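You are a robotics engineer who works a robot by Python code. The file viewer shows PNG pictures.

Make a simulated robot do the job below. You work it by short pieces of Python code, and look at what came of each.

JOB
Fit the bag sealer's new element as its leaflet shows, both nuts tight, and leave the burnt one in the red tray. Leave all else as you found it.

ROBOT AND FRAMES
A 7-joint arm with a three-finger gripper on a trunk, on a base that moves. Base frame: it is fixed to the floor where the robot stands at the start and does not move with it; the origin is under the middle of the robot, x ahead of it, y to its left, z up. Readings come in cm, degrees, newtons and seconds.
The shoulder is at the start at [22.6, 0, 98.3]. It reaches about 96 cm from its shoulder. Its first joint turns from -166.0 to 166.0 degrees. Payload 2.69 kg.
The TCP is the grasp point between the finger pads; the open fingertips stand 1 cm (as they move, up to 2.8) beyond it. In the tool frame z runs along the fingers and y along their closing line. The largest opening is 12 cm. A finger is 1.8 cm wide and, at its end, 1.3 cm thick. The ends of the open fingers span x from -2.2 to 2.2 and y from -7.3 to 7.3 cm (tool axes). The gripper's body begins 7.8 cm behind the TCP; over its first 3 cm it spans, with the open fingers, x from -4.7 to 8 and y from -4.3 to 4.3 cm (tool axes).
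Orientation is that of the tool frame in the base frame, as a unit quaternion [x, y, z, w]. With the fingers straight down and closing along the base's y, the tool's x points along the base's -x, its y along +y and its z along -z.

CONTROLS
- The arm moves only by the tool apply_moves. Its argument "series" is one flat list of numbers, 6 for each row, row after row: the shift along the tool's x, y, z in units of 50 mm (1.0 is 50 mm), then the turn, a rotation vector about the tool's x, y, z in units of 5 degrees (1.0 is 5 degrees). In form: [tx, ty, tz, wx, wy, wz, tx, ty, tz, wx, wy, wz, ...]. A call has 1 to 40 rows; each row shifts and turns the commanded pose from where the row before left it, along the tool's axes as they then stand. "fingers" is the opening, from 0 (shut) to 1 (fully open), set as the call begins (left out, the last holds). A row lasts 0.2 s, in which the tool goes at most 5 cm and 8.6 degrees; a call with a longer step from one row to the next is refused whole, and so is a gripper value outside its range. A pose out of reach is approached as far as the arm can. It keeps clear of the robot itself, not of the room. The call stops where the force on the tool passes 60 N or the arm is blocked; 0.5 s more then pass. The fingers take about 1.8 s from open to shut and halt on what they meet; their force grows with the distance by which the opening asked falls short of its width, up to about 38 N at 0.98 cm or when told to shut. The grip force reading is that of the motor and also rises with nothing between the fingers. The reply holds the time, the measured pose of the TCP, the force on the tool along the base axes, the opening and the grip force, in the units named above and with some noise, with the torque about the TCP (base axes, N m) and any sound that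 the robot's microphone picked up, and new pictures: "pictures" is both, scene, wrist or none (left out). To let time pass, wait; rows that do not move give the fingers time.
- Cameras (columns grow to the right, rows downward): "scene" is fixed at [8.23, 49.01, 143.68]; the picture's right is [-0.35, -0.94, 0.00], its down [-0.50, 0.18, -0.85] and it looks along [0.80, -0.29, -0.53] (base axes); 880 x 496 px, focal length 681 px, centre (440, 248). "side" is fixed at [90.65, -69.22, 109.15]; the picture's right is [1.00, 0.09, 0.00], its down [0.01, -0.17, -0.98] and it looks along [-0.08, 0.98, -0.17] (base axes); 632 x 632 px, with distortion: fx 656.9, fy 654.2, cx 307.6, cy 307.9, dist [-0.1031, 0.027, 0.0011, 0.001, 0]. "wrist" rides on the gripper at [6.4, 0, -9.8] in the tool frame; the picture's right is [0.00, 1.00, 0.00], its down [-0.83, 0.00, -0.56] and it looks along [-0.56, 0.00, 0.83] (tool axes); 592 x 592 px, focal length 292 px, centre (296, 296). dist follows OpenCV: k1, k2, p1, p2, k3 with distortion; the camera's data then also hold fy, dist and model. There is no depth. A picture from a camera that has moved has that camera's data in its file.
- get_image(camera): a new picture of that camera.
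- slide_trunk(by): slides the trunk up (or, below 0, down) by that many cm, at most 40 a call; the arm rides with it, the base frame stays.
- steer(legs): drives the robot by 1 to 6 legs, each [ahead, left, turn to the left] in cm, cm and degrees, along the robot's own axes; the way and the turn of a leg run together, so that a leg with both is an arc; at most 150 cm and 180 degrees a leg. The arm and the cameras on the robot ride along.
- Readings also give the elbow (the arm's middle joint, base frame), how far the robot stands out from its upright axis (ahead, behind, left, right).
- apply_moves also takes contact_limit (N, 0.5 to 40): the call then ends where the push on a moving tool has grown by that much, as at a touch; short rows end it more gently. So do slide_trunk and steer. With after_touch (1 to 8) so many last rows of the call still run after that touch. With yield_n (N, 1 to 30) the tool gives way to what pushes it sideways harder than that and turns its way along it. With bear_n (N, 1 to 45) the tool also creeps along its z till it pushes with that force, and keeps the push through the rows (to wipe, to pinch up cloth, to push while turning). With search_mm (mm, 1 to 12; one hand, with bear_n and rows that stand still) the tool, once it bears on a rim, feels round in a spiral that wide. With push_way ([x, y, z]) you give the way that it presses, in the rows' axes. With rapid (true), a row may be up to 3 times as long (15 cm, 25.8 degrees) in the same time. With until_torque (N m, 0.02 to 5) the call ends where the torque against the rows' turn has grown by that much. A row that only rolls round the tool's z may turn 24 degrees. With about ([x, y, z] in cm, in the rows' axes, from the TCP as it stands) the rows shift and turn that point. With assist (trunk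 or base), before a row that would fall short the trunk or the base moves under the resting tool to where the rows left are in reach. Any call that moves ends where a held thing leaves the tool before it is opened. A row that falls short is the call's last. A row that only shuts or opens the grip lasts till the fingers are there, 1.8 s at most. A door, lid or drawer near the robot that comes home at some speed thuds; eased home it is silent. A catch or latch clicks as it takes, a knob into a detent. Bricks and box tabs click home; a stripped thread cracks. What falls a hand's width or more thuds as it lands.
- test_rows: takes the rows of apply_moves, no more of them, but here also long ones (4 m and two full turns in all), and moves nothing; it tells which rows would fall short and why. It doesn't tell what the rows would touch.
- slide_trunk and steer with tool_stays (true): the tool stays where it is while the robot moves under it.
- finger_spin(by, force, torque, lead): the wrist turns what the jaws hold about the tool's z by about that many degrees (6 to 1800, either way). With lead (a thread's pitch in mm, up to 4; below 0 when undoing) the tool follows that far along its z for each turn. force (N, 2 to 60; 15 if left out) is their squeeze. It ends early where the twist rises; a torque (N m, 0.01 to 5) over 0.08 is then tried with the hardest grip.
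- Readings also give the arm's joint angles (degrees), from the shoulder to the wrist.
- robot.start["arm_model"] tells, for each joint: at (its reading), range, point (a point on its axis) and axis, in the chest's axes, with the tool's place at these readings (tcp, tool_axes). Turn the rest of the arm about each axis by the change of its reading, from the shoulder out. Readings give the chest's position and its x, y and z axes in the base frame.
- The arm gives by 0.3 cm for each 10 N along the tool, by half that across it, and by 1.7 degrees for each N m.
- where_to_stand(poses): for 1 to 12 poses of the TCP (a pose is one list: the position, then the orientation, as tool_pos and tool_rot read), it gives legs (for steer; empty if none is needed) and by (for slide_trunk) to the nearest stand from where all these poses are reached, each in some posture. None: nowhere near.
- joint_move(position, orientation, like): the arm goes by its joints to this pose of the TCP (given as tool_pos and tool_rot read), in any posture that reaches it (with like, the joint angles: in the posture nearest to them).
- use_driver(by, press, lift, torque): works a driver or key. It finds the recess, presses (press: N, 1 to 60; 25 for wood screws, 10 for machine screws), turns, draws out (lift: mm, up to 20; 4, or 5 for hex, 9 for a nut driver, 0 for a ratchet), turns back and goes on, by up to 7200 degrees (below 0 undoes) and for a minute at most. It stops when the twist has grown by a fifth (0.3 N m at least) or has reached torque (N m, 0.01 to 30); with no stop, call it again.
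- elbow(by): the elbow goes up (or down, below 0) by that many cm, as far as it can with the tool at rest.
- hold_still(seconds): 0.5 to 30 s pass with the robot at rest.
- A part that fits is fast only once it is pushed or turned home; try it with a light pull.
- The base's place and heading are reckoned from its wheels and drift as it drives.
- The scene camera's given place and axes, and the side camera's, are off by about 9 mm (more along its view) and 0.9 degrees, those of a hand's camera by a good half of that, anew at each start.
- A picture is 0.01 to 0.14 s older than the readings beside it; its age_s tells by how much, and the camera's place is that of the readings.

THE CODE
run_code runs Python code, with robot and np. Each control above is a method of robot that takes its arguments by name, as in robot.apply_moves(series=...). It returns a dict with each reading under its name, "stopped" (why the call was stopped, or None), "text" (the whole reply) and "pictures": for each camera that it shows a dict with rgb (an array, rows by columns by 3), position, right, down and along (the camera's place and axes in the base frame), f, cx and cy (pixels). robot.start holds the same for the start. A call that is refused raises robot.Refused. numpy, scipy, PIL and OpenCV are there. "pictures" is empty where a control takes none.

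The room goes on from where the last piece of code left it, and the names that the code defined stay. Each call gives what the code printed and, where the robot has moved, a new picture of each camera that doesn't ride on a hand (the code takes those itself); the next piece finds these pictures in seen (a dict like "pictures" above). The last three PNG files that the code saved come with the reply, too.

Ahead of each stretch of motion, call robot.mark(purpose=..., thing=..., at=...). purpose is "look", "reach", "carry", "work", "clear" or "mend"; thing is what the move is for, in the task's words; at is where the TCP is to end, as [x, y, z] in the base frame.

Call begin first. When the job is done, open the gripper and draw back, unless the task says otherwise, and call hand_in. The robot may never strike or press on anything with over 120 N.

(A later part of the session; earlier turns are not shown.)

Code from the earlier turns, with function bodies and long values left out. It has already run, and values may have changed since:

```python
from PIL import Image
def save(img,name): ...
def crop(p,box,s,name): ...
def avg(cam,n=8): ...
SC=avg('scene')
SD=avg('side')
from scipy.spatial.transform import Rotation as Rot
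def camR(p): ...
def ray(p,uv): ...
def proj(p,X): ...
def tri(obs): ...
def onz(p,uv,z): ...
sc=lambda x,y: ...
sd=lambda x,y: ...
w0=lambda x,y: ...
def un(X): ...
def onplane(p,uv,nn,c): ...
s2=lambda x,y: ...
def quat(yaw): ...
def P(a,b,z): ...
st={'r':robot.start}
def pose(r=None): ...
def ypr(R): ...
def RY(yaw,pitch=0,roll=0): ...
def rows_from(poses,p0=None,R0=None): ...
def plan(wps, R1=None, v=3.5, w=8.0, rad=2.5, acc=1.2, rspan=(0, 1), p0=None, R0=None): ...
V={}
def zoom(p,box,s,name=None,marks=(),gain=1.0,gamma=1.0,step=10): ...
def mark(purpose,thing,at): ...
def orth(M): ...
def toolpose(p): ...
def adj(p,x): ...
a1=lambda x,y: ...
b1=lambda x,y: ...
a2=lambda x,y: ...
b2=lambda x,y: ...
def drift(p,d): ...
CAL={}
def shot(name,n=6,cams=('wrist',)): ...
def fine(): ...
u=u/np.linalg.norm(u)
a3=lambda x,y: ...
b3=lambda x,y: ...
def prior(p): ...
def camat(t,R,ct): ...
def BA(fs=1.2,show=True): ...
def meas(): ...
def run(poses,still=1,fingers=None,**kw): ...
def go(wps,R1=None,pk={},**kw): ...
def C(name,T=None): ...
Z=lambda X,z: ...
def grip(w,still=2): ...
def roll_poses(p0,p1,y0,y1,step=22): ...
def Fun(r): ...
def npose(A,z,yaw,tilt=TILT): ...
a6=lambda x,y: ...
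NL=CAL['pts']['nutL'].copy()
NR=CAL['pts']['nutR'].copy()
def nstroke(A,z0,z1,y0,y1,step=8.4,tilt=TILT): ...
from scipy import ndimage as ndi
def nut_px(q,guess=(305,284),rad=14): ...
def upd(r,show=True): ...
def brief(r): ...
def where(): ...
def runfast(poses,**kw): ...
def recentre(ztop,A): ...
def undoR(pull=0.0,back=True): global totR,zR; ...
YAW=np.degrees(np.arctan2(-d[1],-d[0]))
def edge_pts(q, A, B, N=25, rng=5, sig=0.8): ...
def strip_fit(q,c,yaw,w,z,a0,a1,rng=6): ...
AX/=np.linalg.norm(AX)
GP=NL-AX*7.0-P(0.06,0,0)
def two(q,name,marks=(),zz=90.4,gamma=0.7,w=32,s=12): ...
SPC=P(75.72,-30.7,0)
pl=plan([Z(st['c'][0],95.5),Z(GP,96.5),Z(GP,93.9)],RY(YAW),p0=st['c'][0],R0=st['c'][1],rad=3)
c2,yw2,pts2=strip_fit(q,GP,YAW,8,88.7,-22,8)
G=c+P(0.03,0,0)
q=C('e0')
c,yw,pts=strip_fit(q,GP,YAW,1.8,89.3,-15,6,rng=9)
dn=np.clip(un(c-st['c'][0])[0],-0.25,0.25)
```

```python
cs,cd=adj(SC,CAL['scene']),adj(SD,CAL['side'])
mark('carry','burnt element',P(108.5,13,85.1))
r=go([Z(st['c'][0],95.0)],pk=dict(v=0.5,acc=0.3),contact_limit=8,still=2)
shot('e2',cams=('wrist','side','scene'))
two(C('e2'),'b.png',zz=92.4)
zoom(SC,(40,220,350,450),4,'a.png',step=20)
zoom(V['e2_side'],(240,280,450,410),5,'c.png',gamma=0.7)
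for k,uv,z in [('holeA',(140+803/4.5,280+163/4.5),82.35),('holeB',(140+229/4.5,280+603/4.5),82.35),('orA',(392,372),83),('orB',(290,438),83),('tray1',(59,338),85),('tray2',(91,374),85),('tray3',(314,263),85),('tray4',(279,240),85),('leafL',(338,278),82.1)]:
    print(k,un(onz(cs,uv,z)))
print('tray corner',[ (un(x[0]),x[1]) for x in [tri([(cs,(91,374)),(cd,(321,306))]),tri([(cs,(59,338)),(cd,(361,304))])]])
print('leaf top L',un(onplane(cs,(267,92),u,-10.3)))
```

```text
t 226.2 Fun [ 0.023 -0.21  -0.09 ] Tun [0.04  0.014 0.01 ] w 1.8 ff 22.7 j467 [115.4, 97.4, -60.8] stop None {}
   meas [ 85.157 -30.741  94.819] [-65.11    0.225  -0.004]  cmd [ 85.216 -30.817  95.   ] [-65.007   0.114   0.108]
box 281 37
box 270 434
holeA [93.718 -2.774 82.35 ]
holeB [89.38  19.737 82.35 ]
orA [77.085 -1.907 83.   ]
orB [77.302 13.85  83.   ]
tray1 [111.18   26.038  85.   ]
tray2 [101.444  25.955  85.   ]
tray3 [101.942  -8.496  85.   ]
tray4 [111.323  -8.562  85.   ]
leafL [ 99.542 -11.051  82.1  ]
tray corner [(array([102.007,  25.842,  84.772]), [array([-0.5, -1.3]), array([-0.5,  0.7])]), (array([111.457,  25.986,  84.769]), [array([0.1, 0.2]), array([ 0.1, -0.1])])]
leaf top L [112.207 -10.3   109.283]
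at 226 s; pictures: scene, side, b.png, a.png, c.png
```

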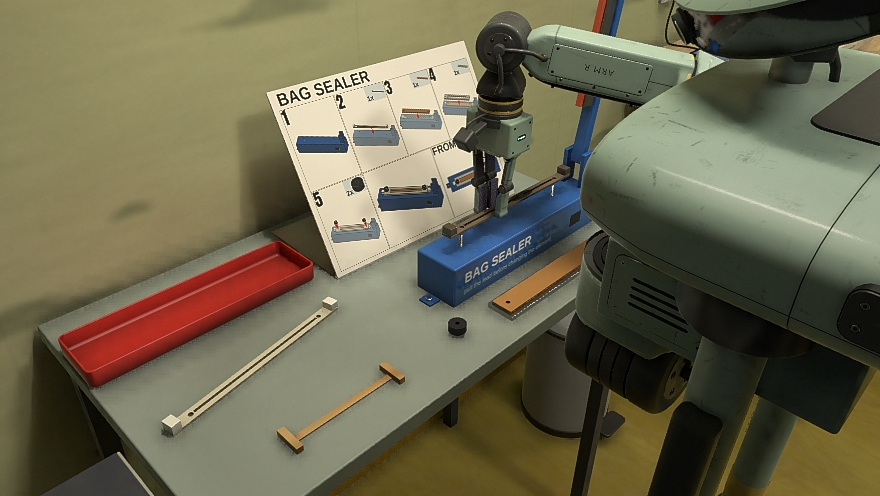

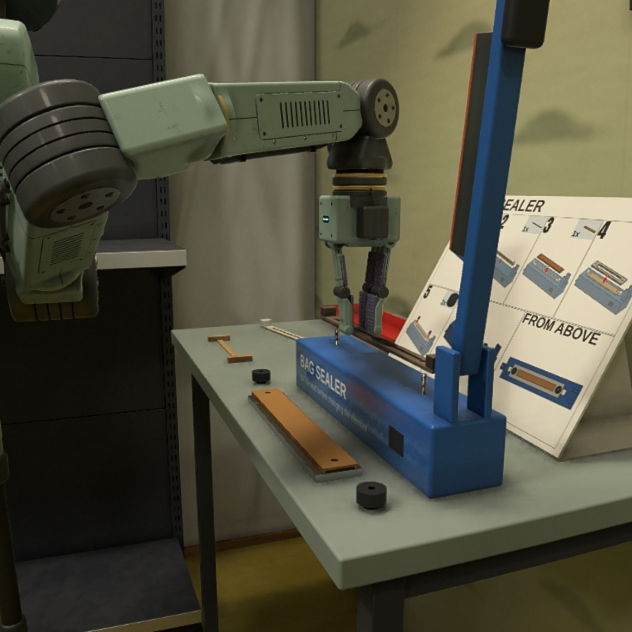

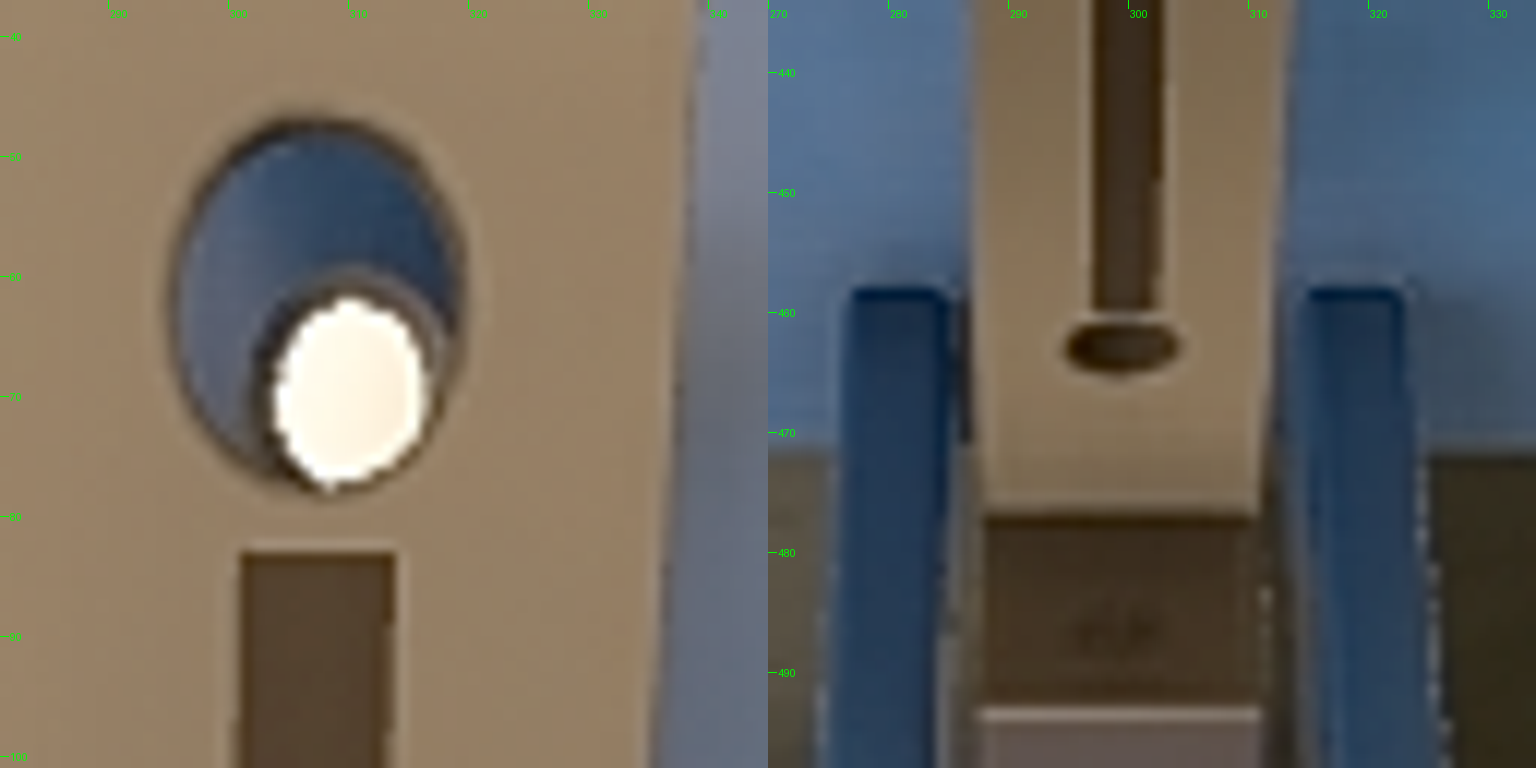

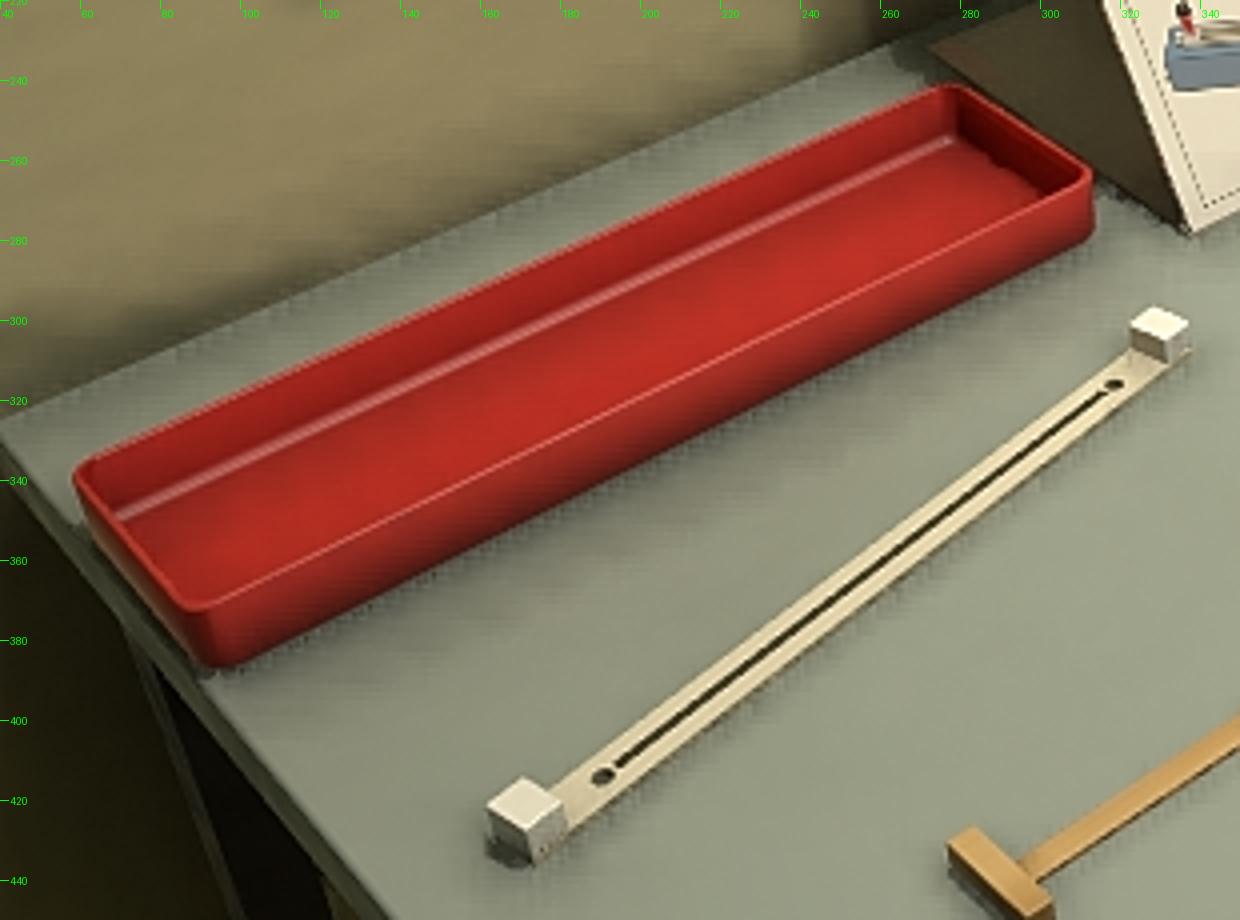

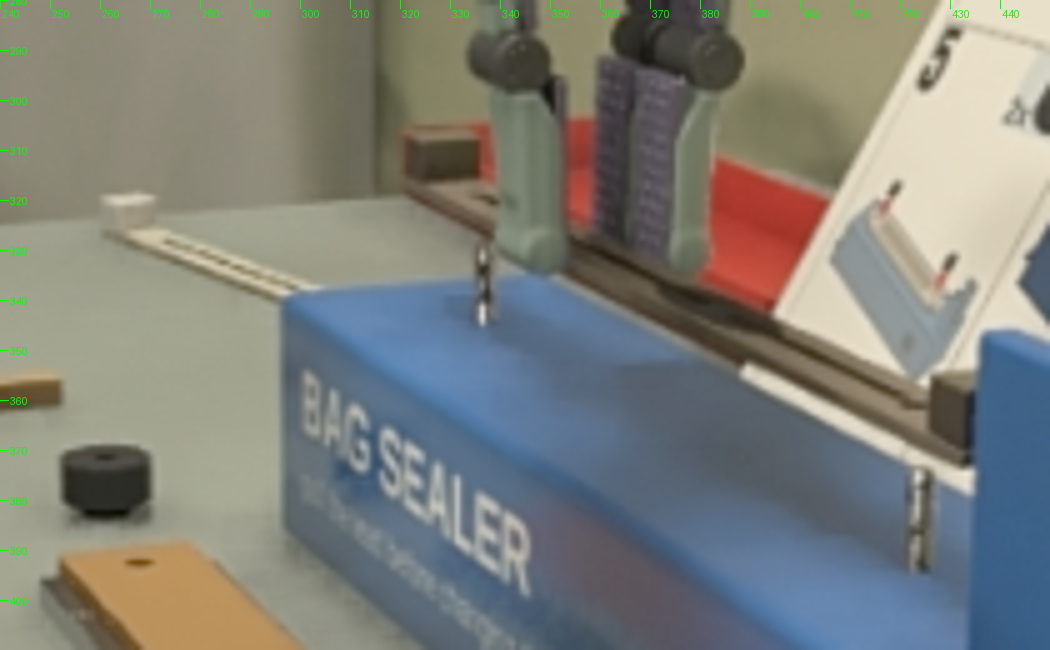

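```python
TR=P(106.9,13.0,0)
st['c']=meas()
pl=plan([P(87,0,96),P(96,13.5,94),Z(TR,92.5),Z(TR,88.6)],RY(-64.5),p0=st['c'][0],R0=st['c'][1],rad=6,rspan=(0.2,0.9))
tx=robot.test_rows(series=rows_from(pl+[(Z(TR,85),RY(-64.5))],*st['c']))['text']; print(tx,len(pl))
if 'every row' in tx:
    mark('carry','burnt element',Z(TR,85.1))
    r=run(pl,still=0)
    shot('e3',cams=('wrist','scene')); q=C('e3')
    zoom(q,(0,0,592,592),2,'a.png',gamma=0.7,step=50,marks=[proj(q,np.array([P(a,b,84.8) for a in(102,111.8) for b in np.linspace(-8.7,26,12)]))])
```

```text
every row is in reach 20
t 230.6 Fun [ 0.472  0.773 -0.2  ] Tun [ 0.013  0.005 -0.01 ] w 1.8 ff 22.9 j467 [68.9, 95.0, -32.7] stop None {}
   meas [106.999  12.603  88.175] [-64.671  -0.365  -0.125]  cmd [106.9  13.   88.6] [-64.5   0.    0. ]
at 231 s; pictures: scene, side, a.png
```

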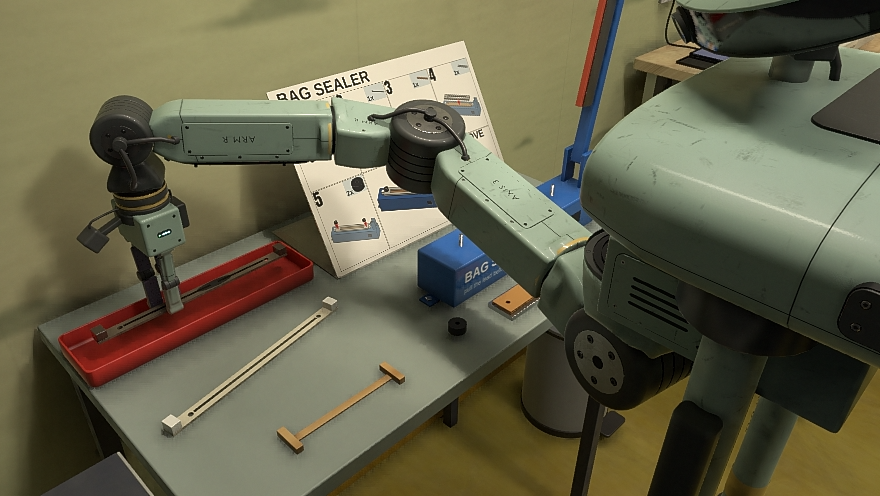

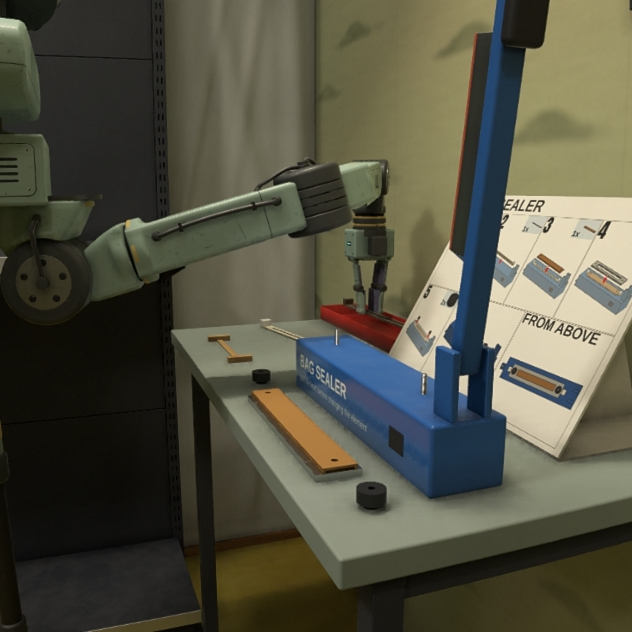

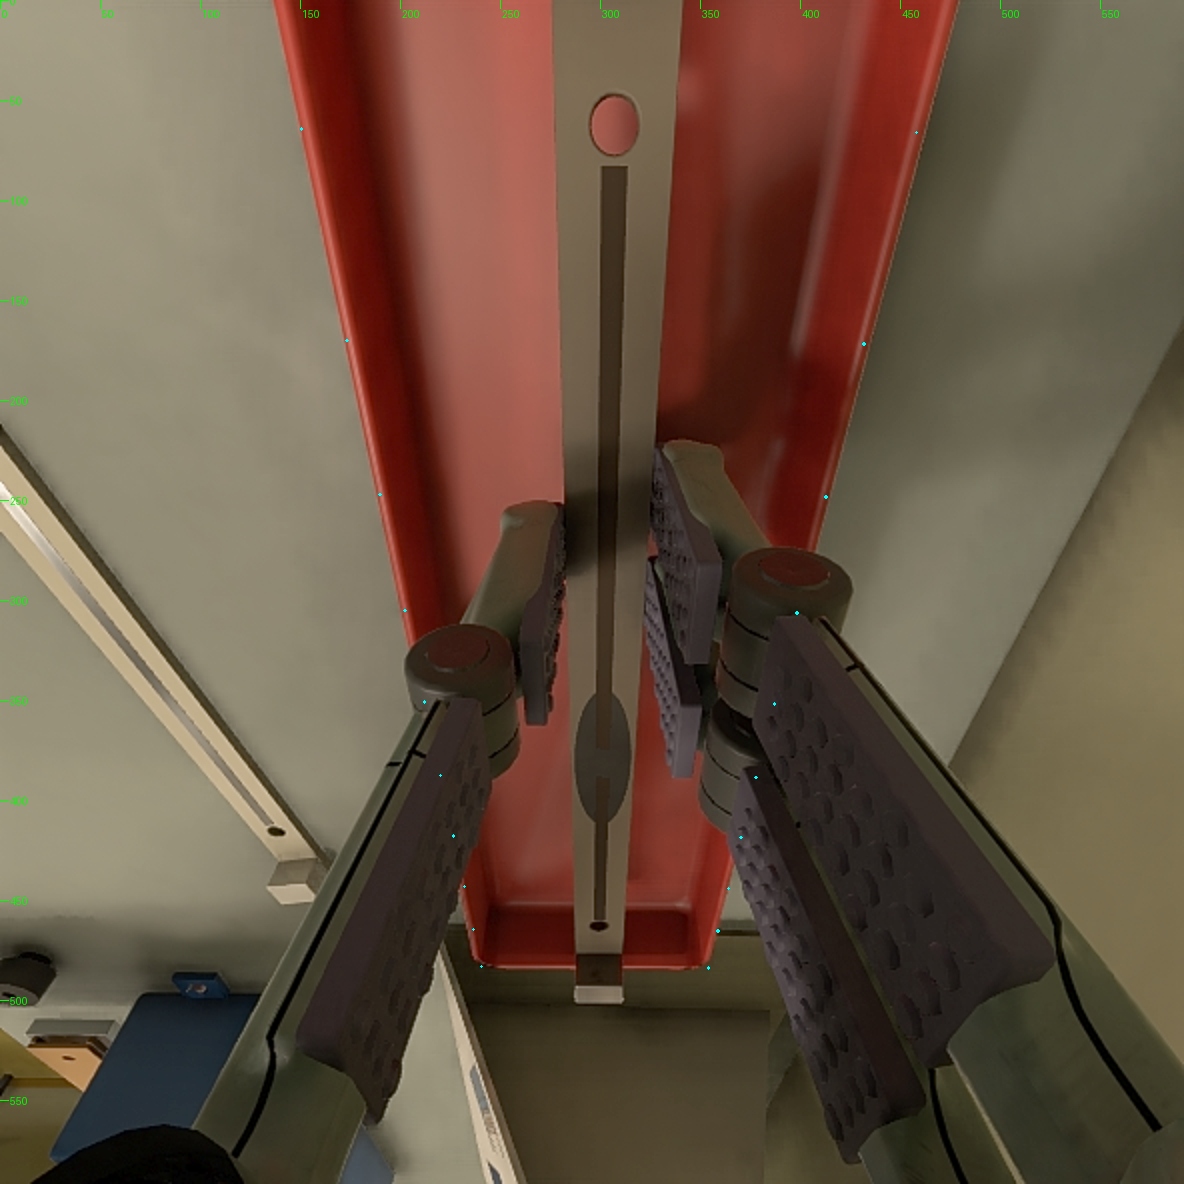

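```python
st['c']=meas()
go([Z(TR,86.0)],RY(-64.5),still=0)
r=go([Z(TR,84.6)],pk=dict(v=0.15),still=0,contact_limit=2.5)
HA=onz(cs,(140+803/4.5,280+163/4.5),82.35); HB=onz(cs,(140+229/4.5,280+603/4.5),82.35)
print('holeA by wrist',un(onz(C('e3'),(138.2,415.6),82.35)))
ax=(HB-HA)/np.linalg.norm(HB-HA); YN=np.degrees(np.arctan2(-ax[1],-ax[0])); GN=HB-ax*6.7; print(YN,un(GN))
if r['stopped'] and st['c'][0][2]<85.6:
    mark('clear','burnt element',Z(TR,90))
    grip(2.8,still=1)
    mark('reach','new element',Z(GN,84.85))
    r=go([Z(TR,90.3),Z(GN,90.3),Z(GN,87)],RY(YN),pk=dict(rad=2.5,rspan=(0.2,0.85)))
    shot('n0',cams=('wrist','scene','side')); q=C('n0')
    c,yw,pts=strip_fit(q,GN,YN,1.8,82.33,-15,5,rng=9); print(un(c),yw)
    zoom(q,(0,0,592,592),2,'a.png',gamma=0.9,marks=[pts,proj(q,np.array([HA,HB]))],step=50)
```

```text
t 231.4 Fun [-0.761  0.025 -1.4  ] Tun [ 0.027 -0.013 -0.02 ] w 1.8 ff 22.6 j467 [70.6, 92.7, -31.7] stop None {}
   meas [106.949  13.103  85.95 ] [-64.648   0.12    0.14 ]  cmd [106.9  13.   86. ] [-64.5   0.    0. ]
t 233.8 Fun [-0.193  0.532 -0.9  ] Tun [ 0.058  0.006 -0.01 ] w 1.8 ff 22.9 j467 [70.8, 92.1, -31.4] stop stopped in row 9: the force on the tool changed by as much as was asked; the commanded pose now lies on the row's line, as far along as the tool got {}
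   meas [107.023  13.207  85.079] [-64.689   0.04    0.203]  cmd [107.023  13.207  85.079] [-64.689   0.04    0.203]
holeA by wrist [93.837 -2.707 82.35 ]
-54.01356416800705 [90.648 13.158 82.35 ]
t 234.3 Fun [0.391 0.292 0.87 ] Tun [ 0.04  -0.008  0.03 ] w 2.73 ff 0.0 j467 [70.7, 92.2, -31.5] stop None {}
   meas [107.025  13.2    85.124] [-64.689   0.055   0.118]  cmd [107.023  13.207  85.079] [-64.689   0.04    0.203]
t 236.9 Fun [ 0.869 -0.738 -0.4  ] Tun [-0.008 -0.018 -0.01 ] w 2.77 ff 0.0 j467 [105.5, 90.1, -17.9] stop None {}
   meas [90.68  13.056 87.117] [-53.939   0.105  -0.282]  cmd [90.648 13.158 87.   ] [-54.014   0.      0.   ]
   edge -0.761 0.14 mad 0.006
   edge 1.017 0.15 mad 0.007
[90.774 13.182 82.33 ] -54.155970497800666
at 237 s; pictures: scene, side, a.png
```

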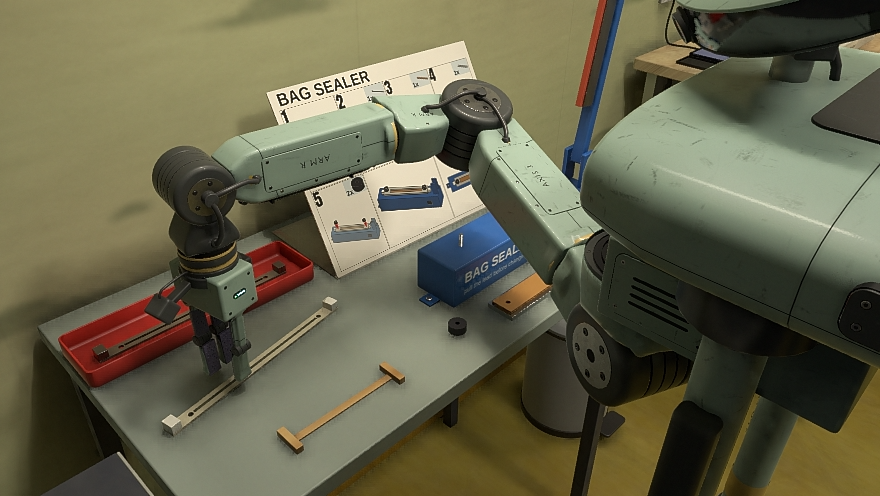

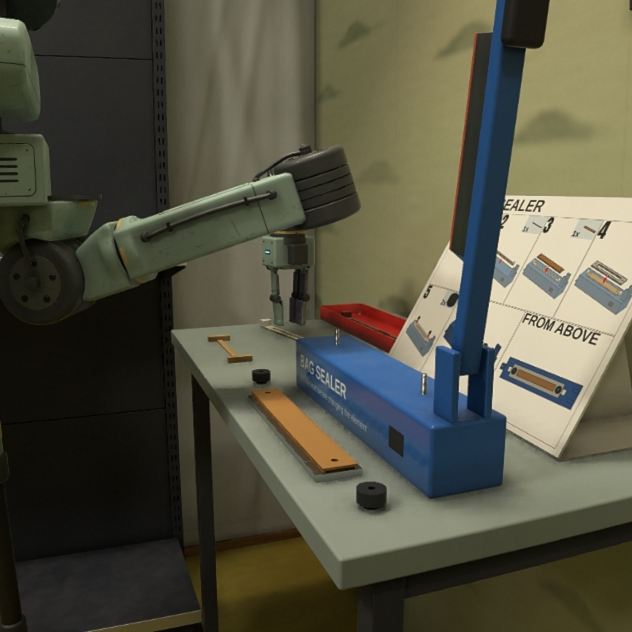

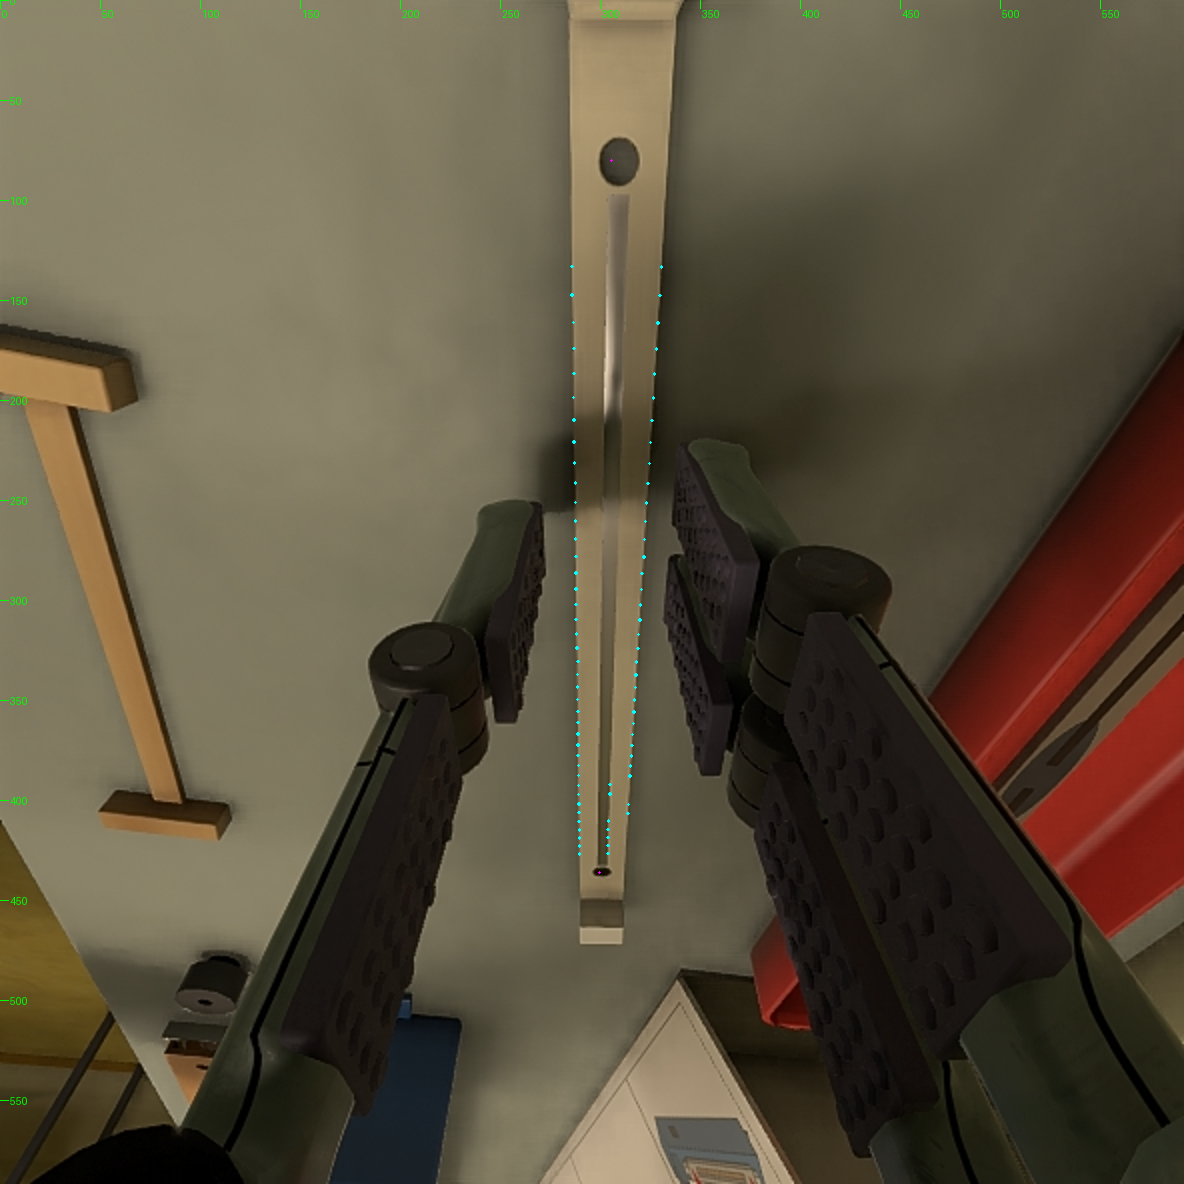

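```python
st['c']=prior(V['n0']); G=c
go([Z(G,85.35)],RY(yw),still=0)
r=go([Z(G,84.4)],pk=dict(v=0.12),still=0,contact_limit=3)
r=run([(st['c'][0]+P(0,0,-0.05),st['c'][1])],fingers=1.0/12,still=4)
shot('n1',cams=('wrist','side'))
zoom(V['n1'],(220,190,390,360),6,'a.png',gamma=0.7)
def ends(q,name,marks=(),gamma=0.7):
    ims=[zoom(q,b,10,None,gamma=gamma,marks=marks) for b in[(267,30,347,120),(260,425,340,515)]]
    im=Image.new('RGB',(1600,900)); im.paste(ims[0],(0,0)); im.paste(ims[1],(800,0)); im.save(name)
ends(V['n1'],'b.png')
```

```text
t 237.8 Fun [-0.786 -0.736  0.3  ] Tun [-0.022 -0.001 -0.02 ] w 2.77 ff 0.1 j467 [106.4, 88.8, -17.3] stop None {}
   meas [90.723 13.129 85.362] [-54.027  -0.234   0.023]  cmd [90.774 13.182 85.35 ] [-54.156   0.      0.   ]
t 240.2 Fun [-0.75  -0.422  0.7  ] Tun [-0.024  0.044 -0.04 ] w 2.77 ff 0.0 j467 [106.9, 88.1, -16.9] stop stopped in row 9: the force on the tool changed by as much as was asked; the commanded pose now lies on the row's line, as far along as the tool got {}
   meas [90.711 13.224 84.826] [-53.983  -0.015   0.316]  cmd [90.711 13.224 84.826] [-53.983  -0.015   0.316]
t 241.8 Fun [-0.55  -0.891  2.5  ] Tun [-0.005  0.013  0.01 ] w 1.82 ff 31.3 j467 [106.7, 88.1, -17.0] stop None {}
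   meas [90.687 13.27  84.84 ] [-53.952  -0.064   0.191]  cmd [90.711 13.224 84.776] [-53.983  -0.015   0.316]
at 242 s; pictures: scene, side, a.png, b.png
```

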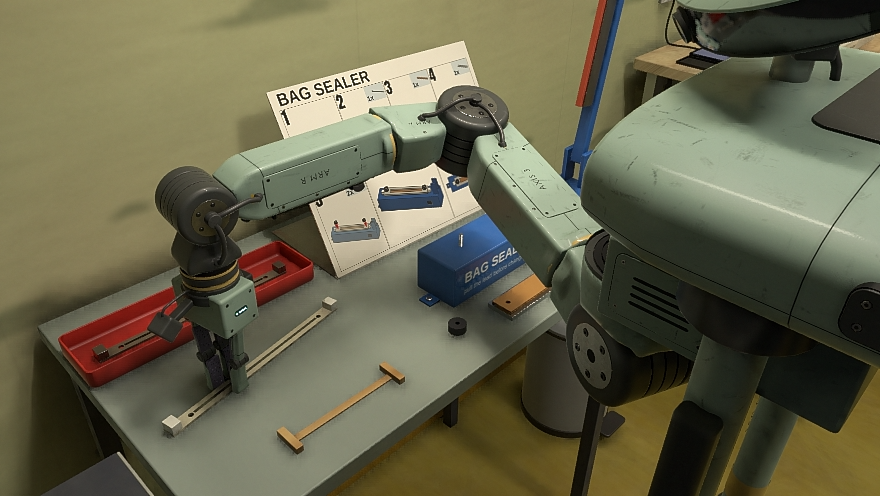

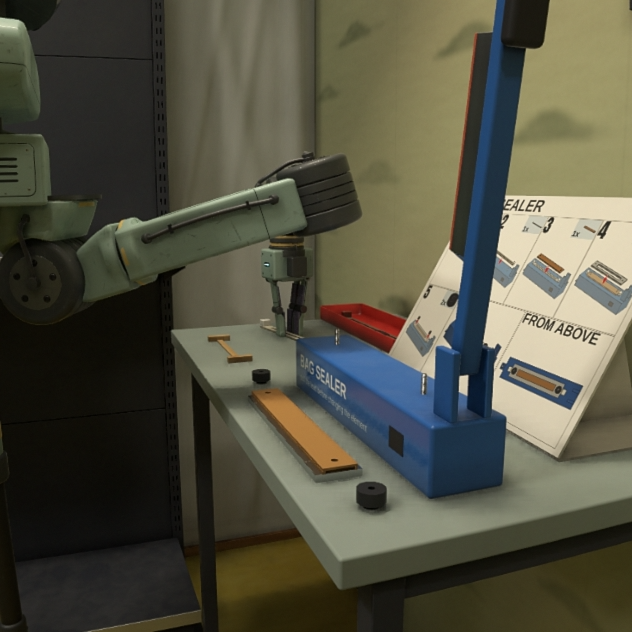

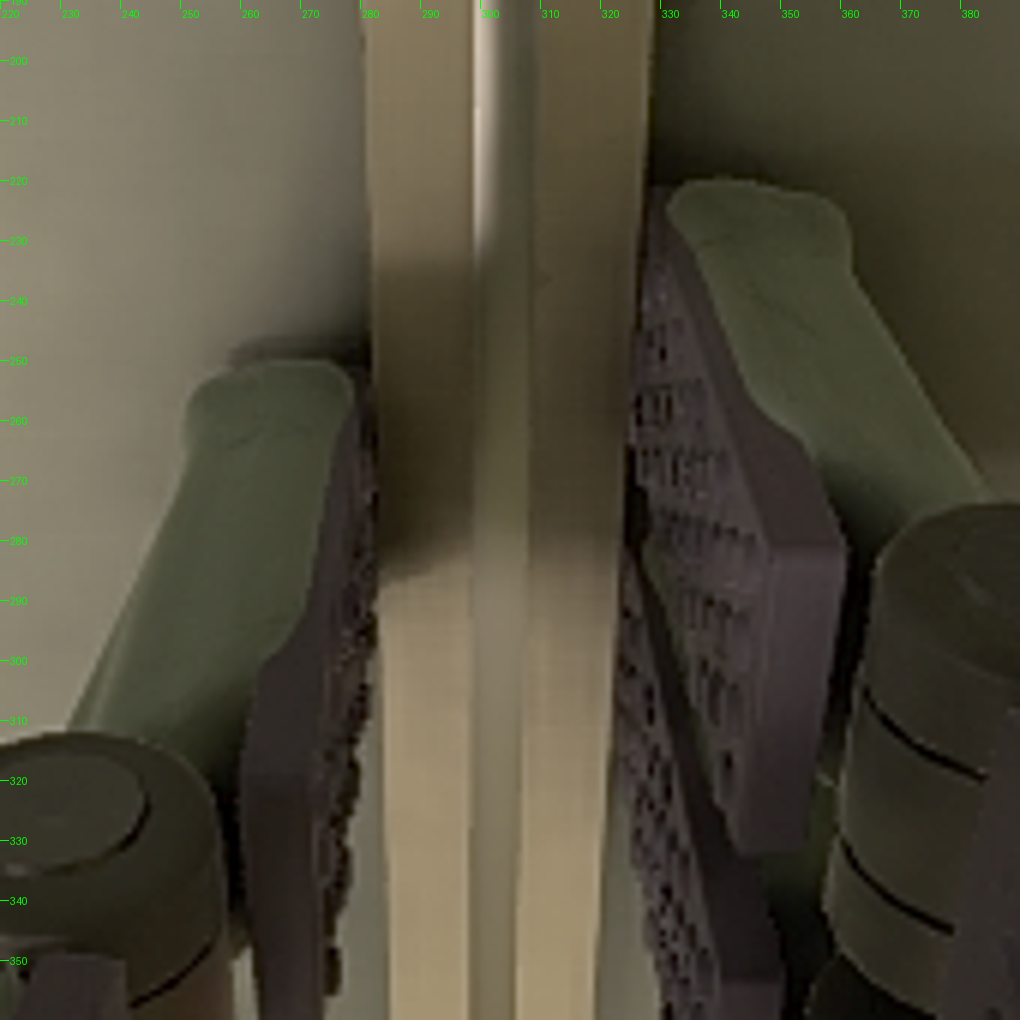

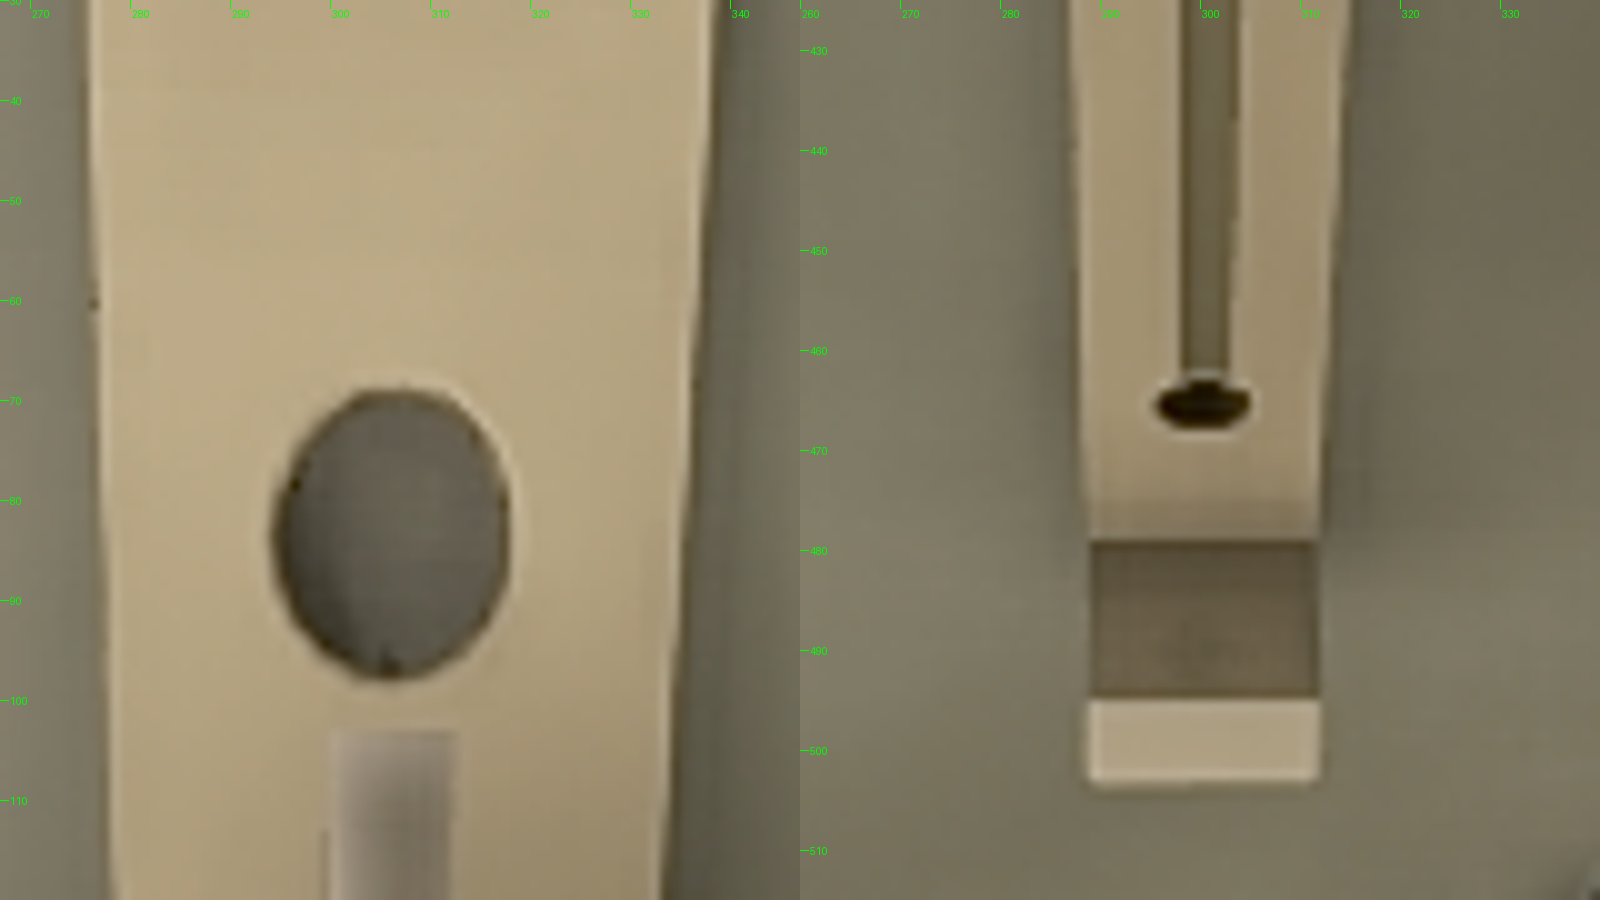

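```python
import io,contextlib
def quiet(f,*a,**k):
    with contextlib.redirect_stdout(io.StringIO()): return f(*a,**k)
def blue(q):
    c,y,p=quiet(strip_fit,q,GP,YAW,7.88,88.7,-22,8,rng=9); c,y,p=quiet(strip_fit,q,c,y,7.88,88.7,-22,8,rng=3.5); return c,y,p
def axes(y): R=Rot.from_euler('z',y,degrees=True); return R.apply([-1,0,0]),R.apply([0,1,0])
for k,l,r_ in [('v8',(272+408/12,33+337/12),(266+(1163-768)/12,410+472/12)),('v9',(270+395/12,42+360/12),(265+(1159-768)/12,416+476/12)),('c1',(282+348/12,35+369/12),(273+(1121-768)/12,448+477/12)),('e1',(279+412/12,23+390/12),(268+(1163-768)/12,448+487/12))]:
    q=C(k); c,y,_=blue(q); ax,ay=axes(y); a,b=onz(q,l,91.0),onz(q,r_,91.0); print(k,un(a),un(b),'lat',(a-c)@ay,(b-c)@ay,y)
ct=CAL['ct']; hN,hF=onz(ct,(306.0,83.4),2.46),onz(ct,(300.3,465.4),2.46); print(hN,hF,np.linalg.norm(hN-hF))
def target(hN,hF,sL,sR,z,pitch=0):
    d=hN-hF; yin=np.degrees(np.arctan2(d[1],d[0])); s=sL-sR; y=np.degrees(np.arctan2(-s[1],-s[0]))+yin
    R=RY(y,pitch); return Z(sL-R.apply(hN),z),R
SL=P(85.36,-23.75,91); SR=SL-AX*23
p,R=target(hN,hF,SL,SR,94.25); print(un(p),ypr(R),un(p+R.apply(hF)),un(SR))
mark('carry','new element',Z(p,91.8))
st['c']=meas()
r=go([Z(st['c'][0],92),P(87.5,4,96),Z(p,96),p],R,pk=dict(rad=4,rspan=(0.1,0.6),acc=1.0),still=2)
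shot('n2',cams=('wrist','side','scene')); ends(V['n2'],'b.png')
zoom(V['n2_side'],(300,300,450,410),8,'c.png',gamma=0.7)
```

```text
v8 [ 85.413 -23.713  91.   ] [ 85.268 -46.684  91.   ] lat 0.013267739768555553 0.00920700928852983 -65.27454758800796
v9 [ 85.373 -23.75   91.   ] [ 85.244 -46.609  91.   ] lat 0.007283686800604243 0.0008917060067866557 -65.22920902865833
c1 [ 85.242 -23.805  91.   ] [ 85.026 -46.486  91.   ] lat 0.011198265693310212 -0.023684813331691344 -65.37863821971267
e1 [ 85.393 -23.857  91.   ] [ 85.261 -46.574  91.   ] lat 0.013040928572297064 0.0030145663751741476 -65.22779306291126
[ 6.609 -0.029  2.46 ] [-16.062  -0.001   2.46 ] 22.670559723845415
[ 85.343 -30.359  94.25 ] [-65.321   0.      0.   ] [ 85.23 -46.42  91.79] [ 85.228 -46.75   91.   ]
t 246.0 Fun [ 0.261  0.463 -0.47 ] Tun [0.036 0.005 0.04 ] w 1.82 ff 31.5 j467 [116.0, 101.3, -57.8] stop None {}
   meas [ 85.335 -30.599  94.094] [-65.378  -0.017  -0.196]  cmd [ 85.343 -30.359  94.25 ] [-65.321   0.      0.   ]
at 246 s; pictures: scene, side, b.png, c.png
```

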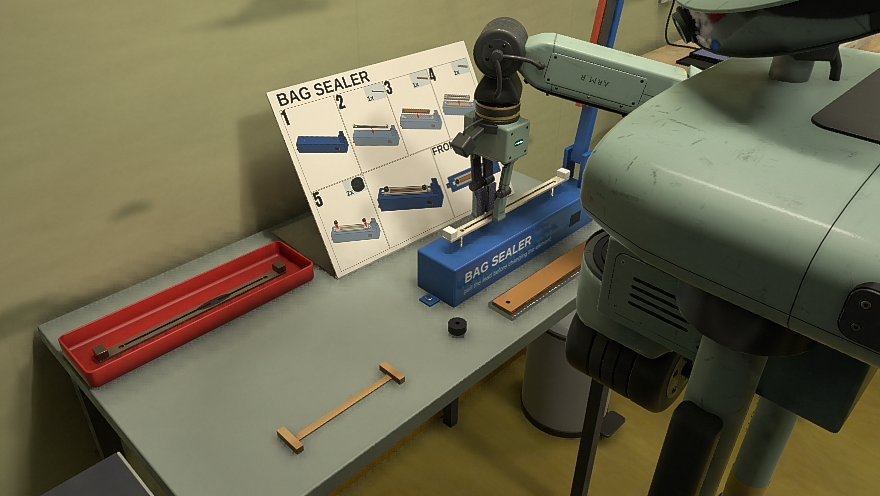

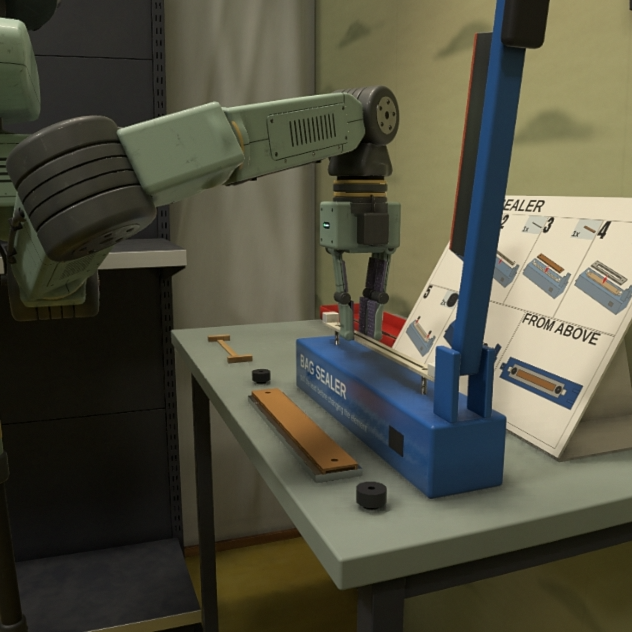

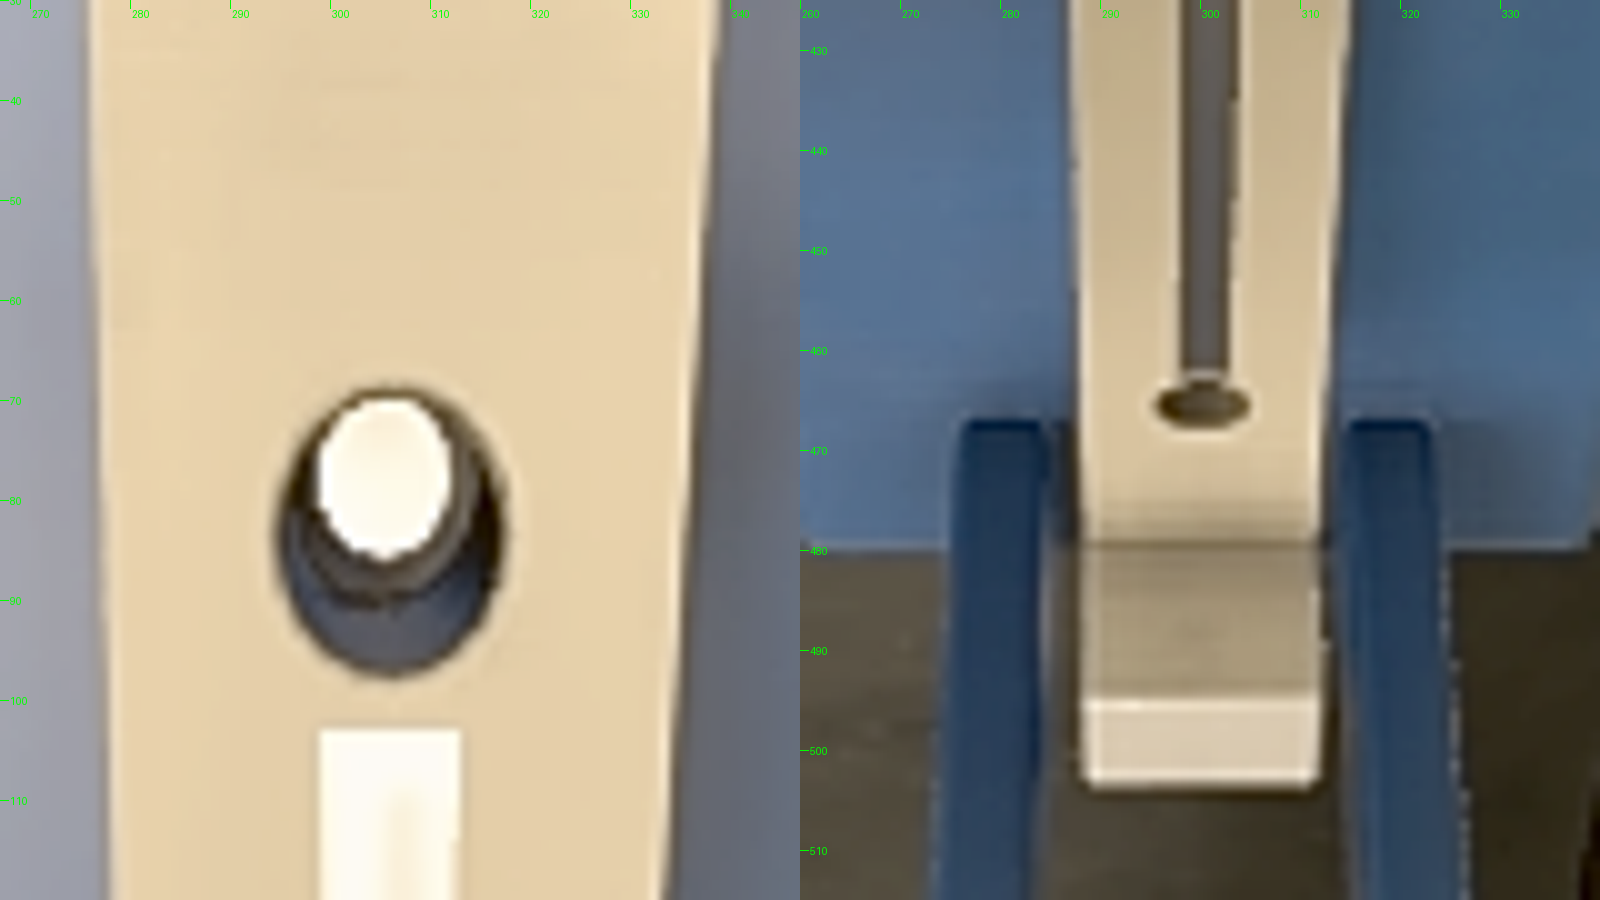

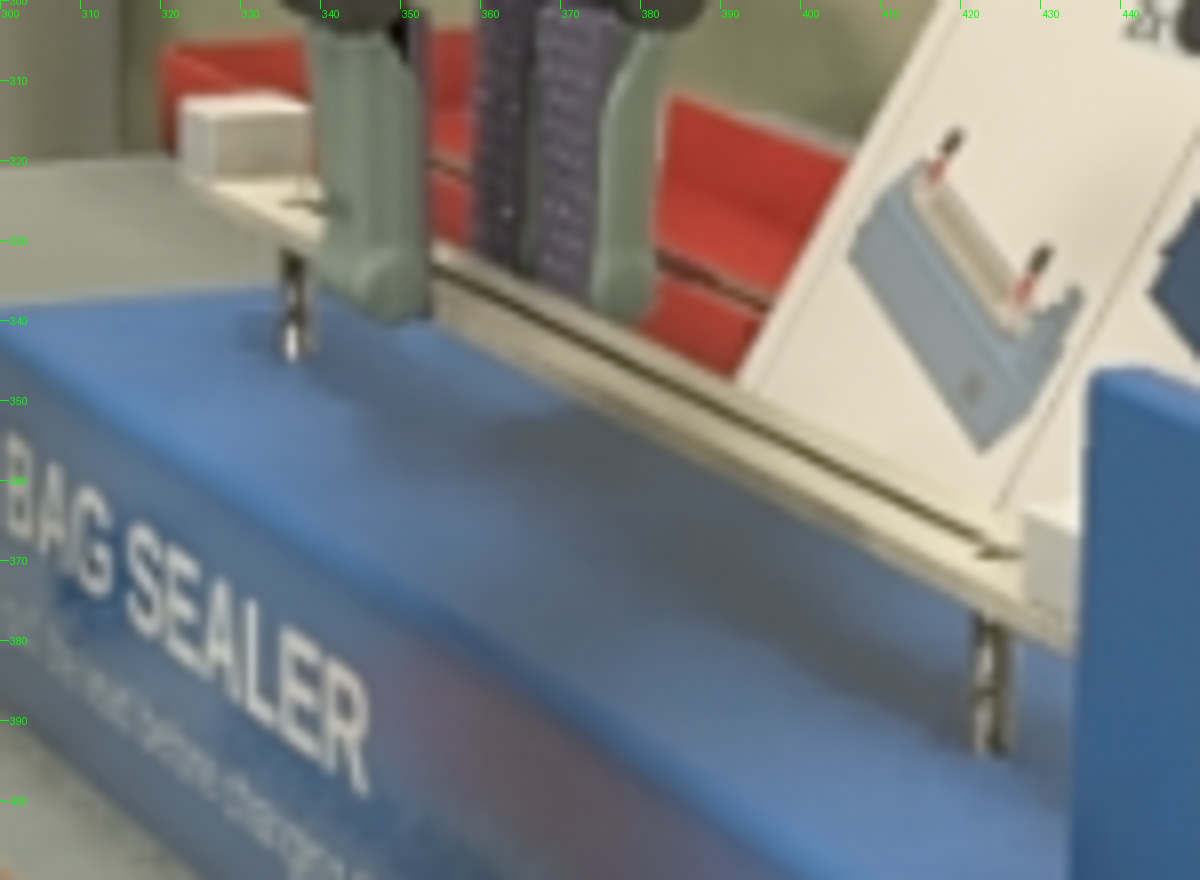

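```python
def stud_px(q,guess,rad=26):
    g=q['rgb'].astype(float).min(2); x0,y0=int(guess[0]),int(guess[1]); best=None
    w=g[max(0,y0-rad):y0+rad,x0-rad:x0+rad]
    for th in (w.max()*0.72,w.max()*0.85):
        lab,nl=ndi.label(ndi.binary_opening(w>th,iterations=2))
        for i in range(1,nl+1):
            a=(lab==i).sum()
            if 110<a<330:
                cy,cx=ndi.center_of_mass(lab==i); c=np.array([x0-rad+cx+.5,max(0,y0-rad)+cy+.5])
                if best is None or np.linalg.norm(c-guess)<np.linalg.norm(best[0]-guess): best=(c,a)
        if best: return best
def errs(name,hN,hF,spx=None):
    T=prior(V[name]); q=C(name,T); t,R=T
    if spx is None:
        spx,a=stud_px(q,proj(CAL['ct'],hN)); print('   stud px',spx,a)
    c,y,_=blue(q); ax,ay=axes(y); sL=onz(q,spx,91.0)
    a,b=t+R.apply(hN),t+R.apply(hF)
    e=dict(along=(sL-a)@ax,near=(sL-a)@ay,near_blue=(c-a)@ay+0.011,far=(c-b)@ay,zN=a[2],zF=b[2]); print('   needs',{k:round(float(v),3) for k,v in e.items()}); return e
def corrected(e,hN,dz,g=1.0):
    t,R=st['c']; ax,ay=axes(YAW); a=t+R.apply(hN); dy=np.degrees((e['far']-e['near'])/23)*g
    R2=Rot.from_euler('z',dy,degrees=True)*R; a2=a+(ax*e['along']+ay*e['near'])*g+[0,0,dz]
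    assert abs(dy)<1.5 and abs(e['along'])<0.5 and abs(e['near'])<0.5
    return a2-R2.apply(hN),R2
e=errs('n2',hN,hF)
p,R=corrected(e,hN,-0.15); print(un(p+R.apply(hF))-un(st['c'][0]+st['c'][1].apply(hF)))
r=run([(p,R)],still=2)
shot('n3',4); e=errs('n3',hN,hF); ends(V['n3'],'b.png')
```

```text
stud px [305.397  77.732] 155
   needs {'along': 0.173, 'near': -0.007, 'near_blue': -0.012, 'far': -0.015, 'zN': 91.632, 'zF': 91.639}
[-0.014  0.173 -0.15 ]
t 246.7 Fun [-0.101  0.445 -0.4  ] Tun [0.08  0.007 0.01 ] w 1.82 ff 31.5 j467 [116.2, 101.1, -57.5] stop None {}
   meas [ 85.325 -30.385  93.93 ] [-65.338   0.059  -0.119]  cmd [ 85.335 -30.186  94.1  ] [-65.342   0.      0.   ]
   stud px [305.134  82.866] 153
   needs {'along': 0.035, 'near': -0.016, 'near_blue': -0.015, 'far': -0.006, 'zN': 91.477, 'zF': 91.454}
at 247 s; pictures: scene, side, b.png
```

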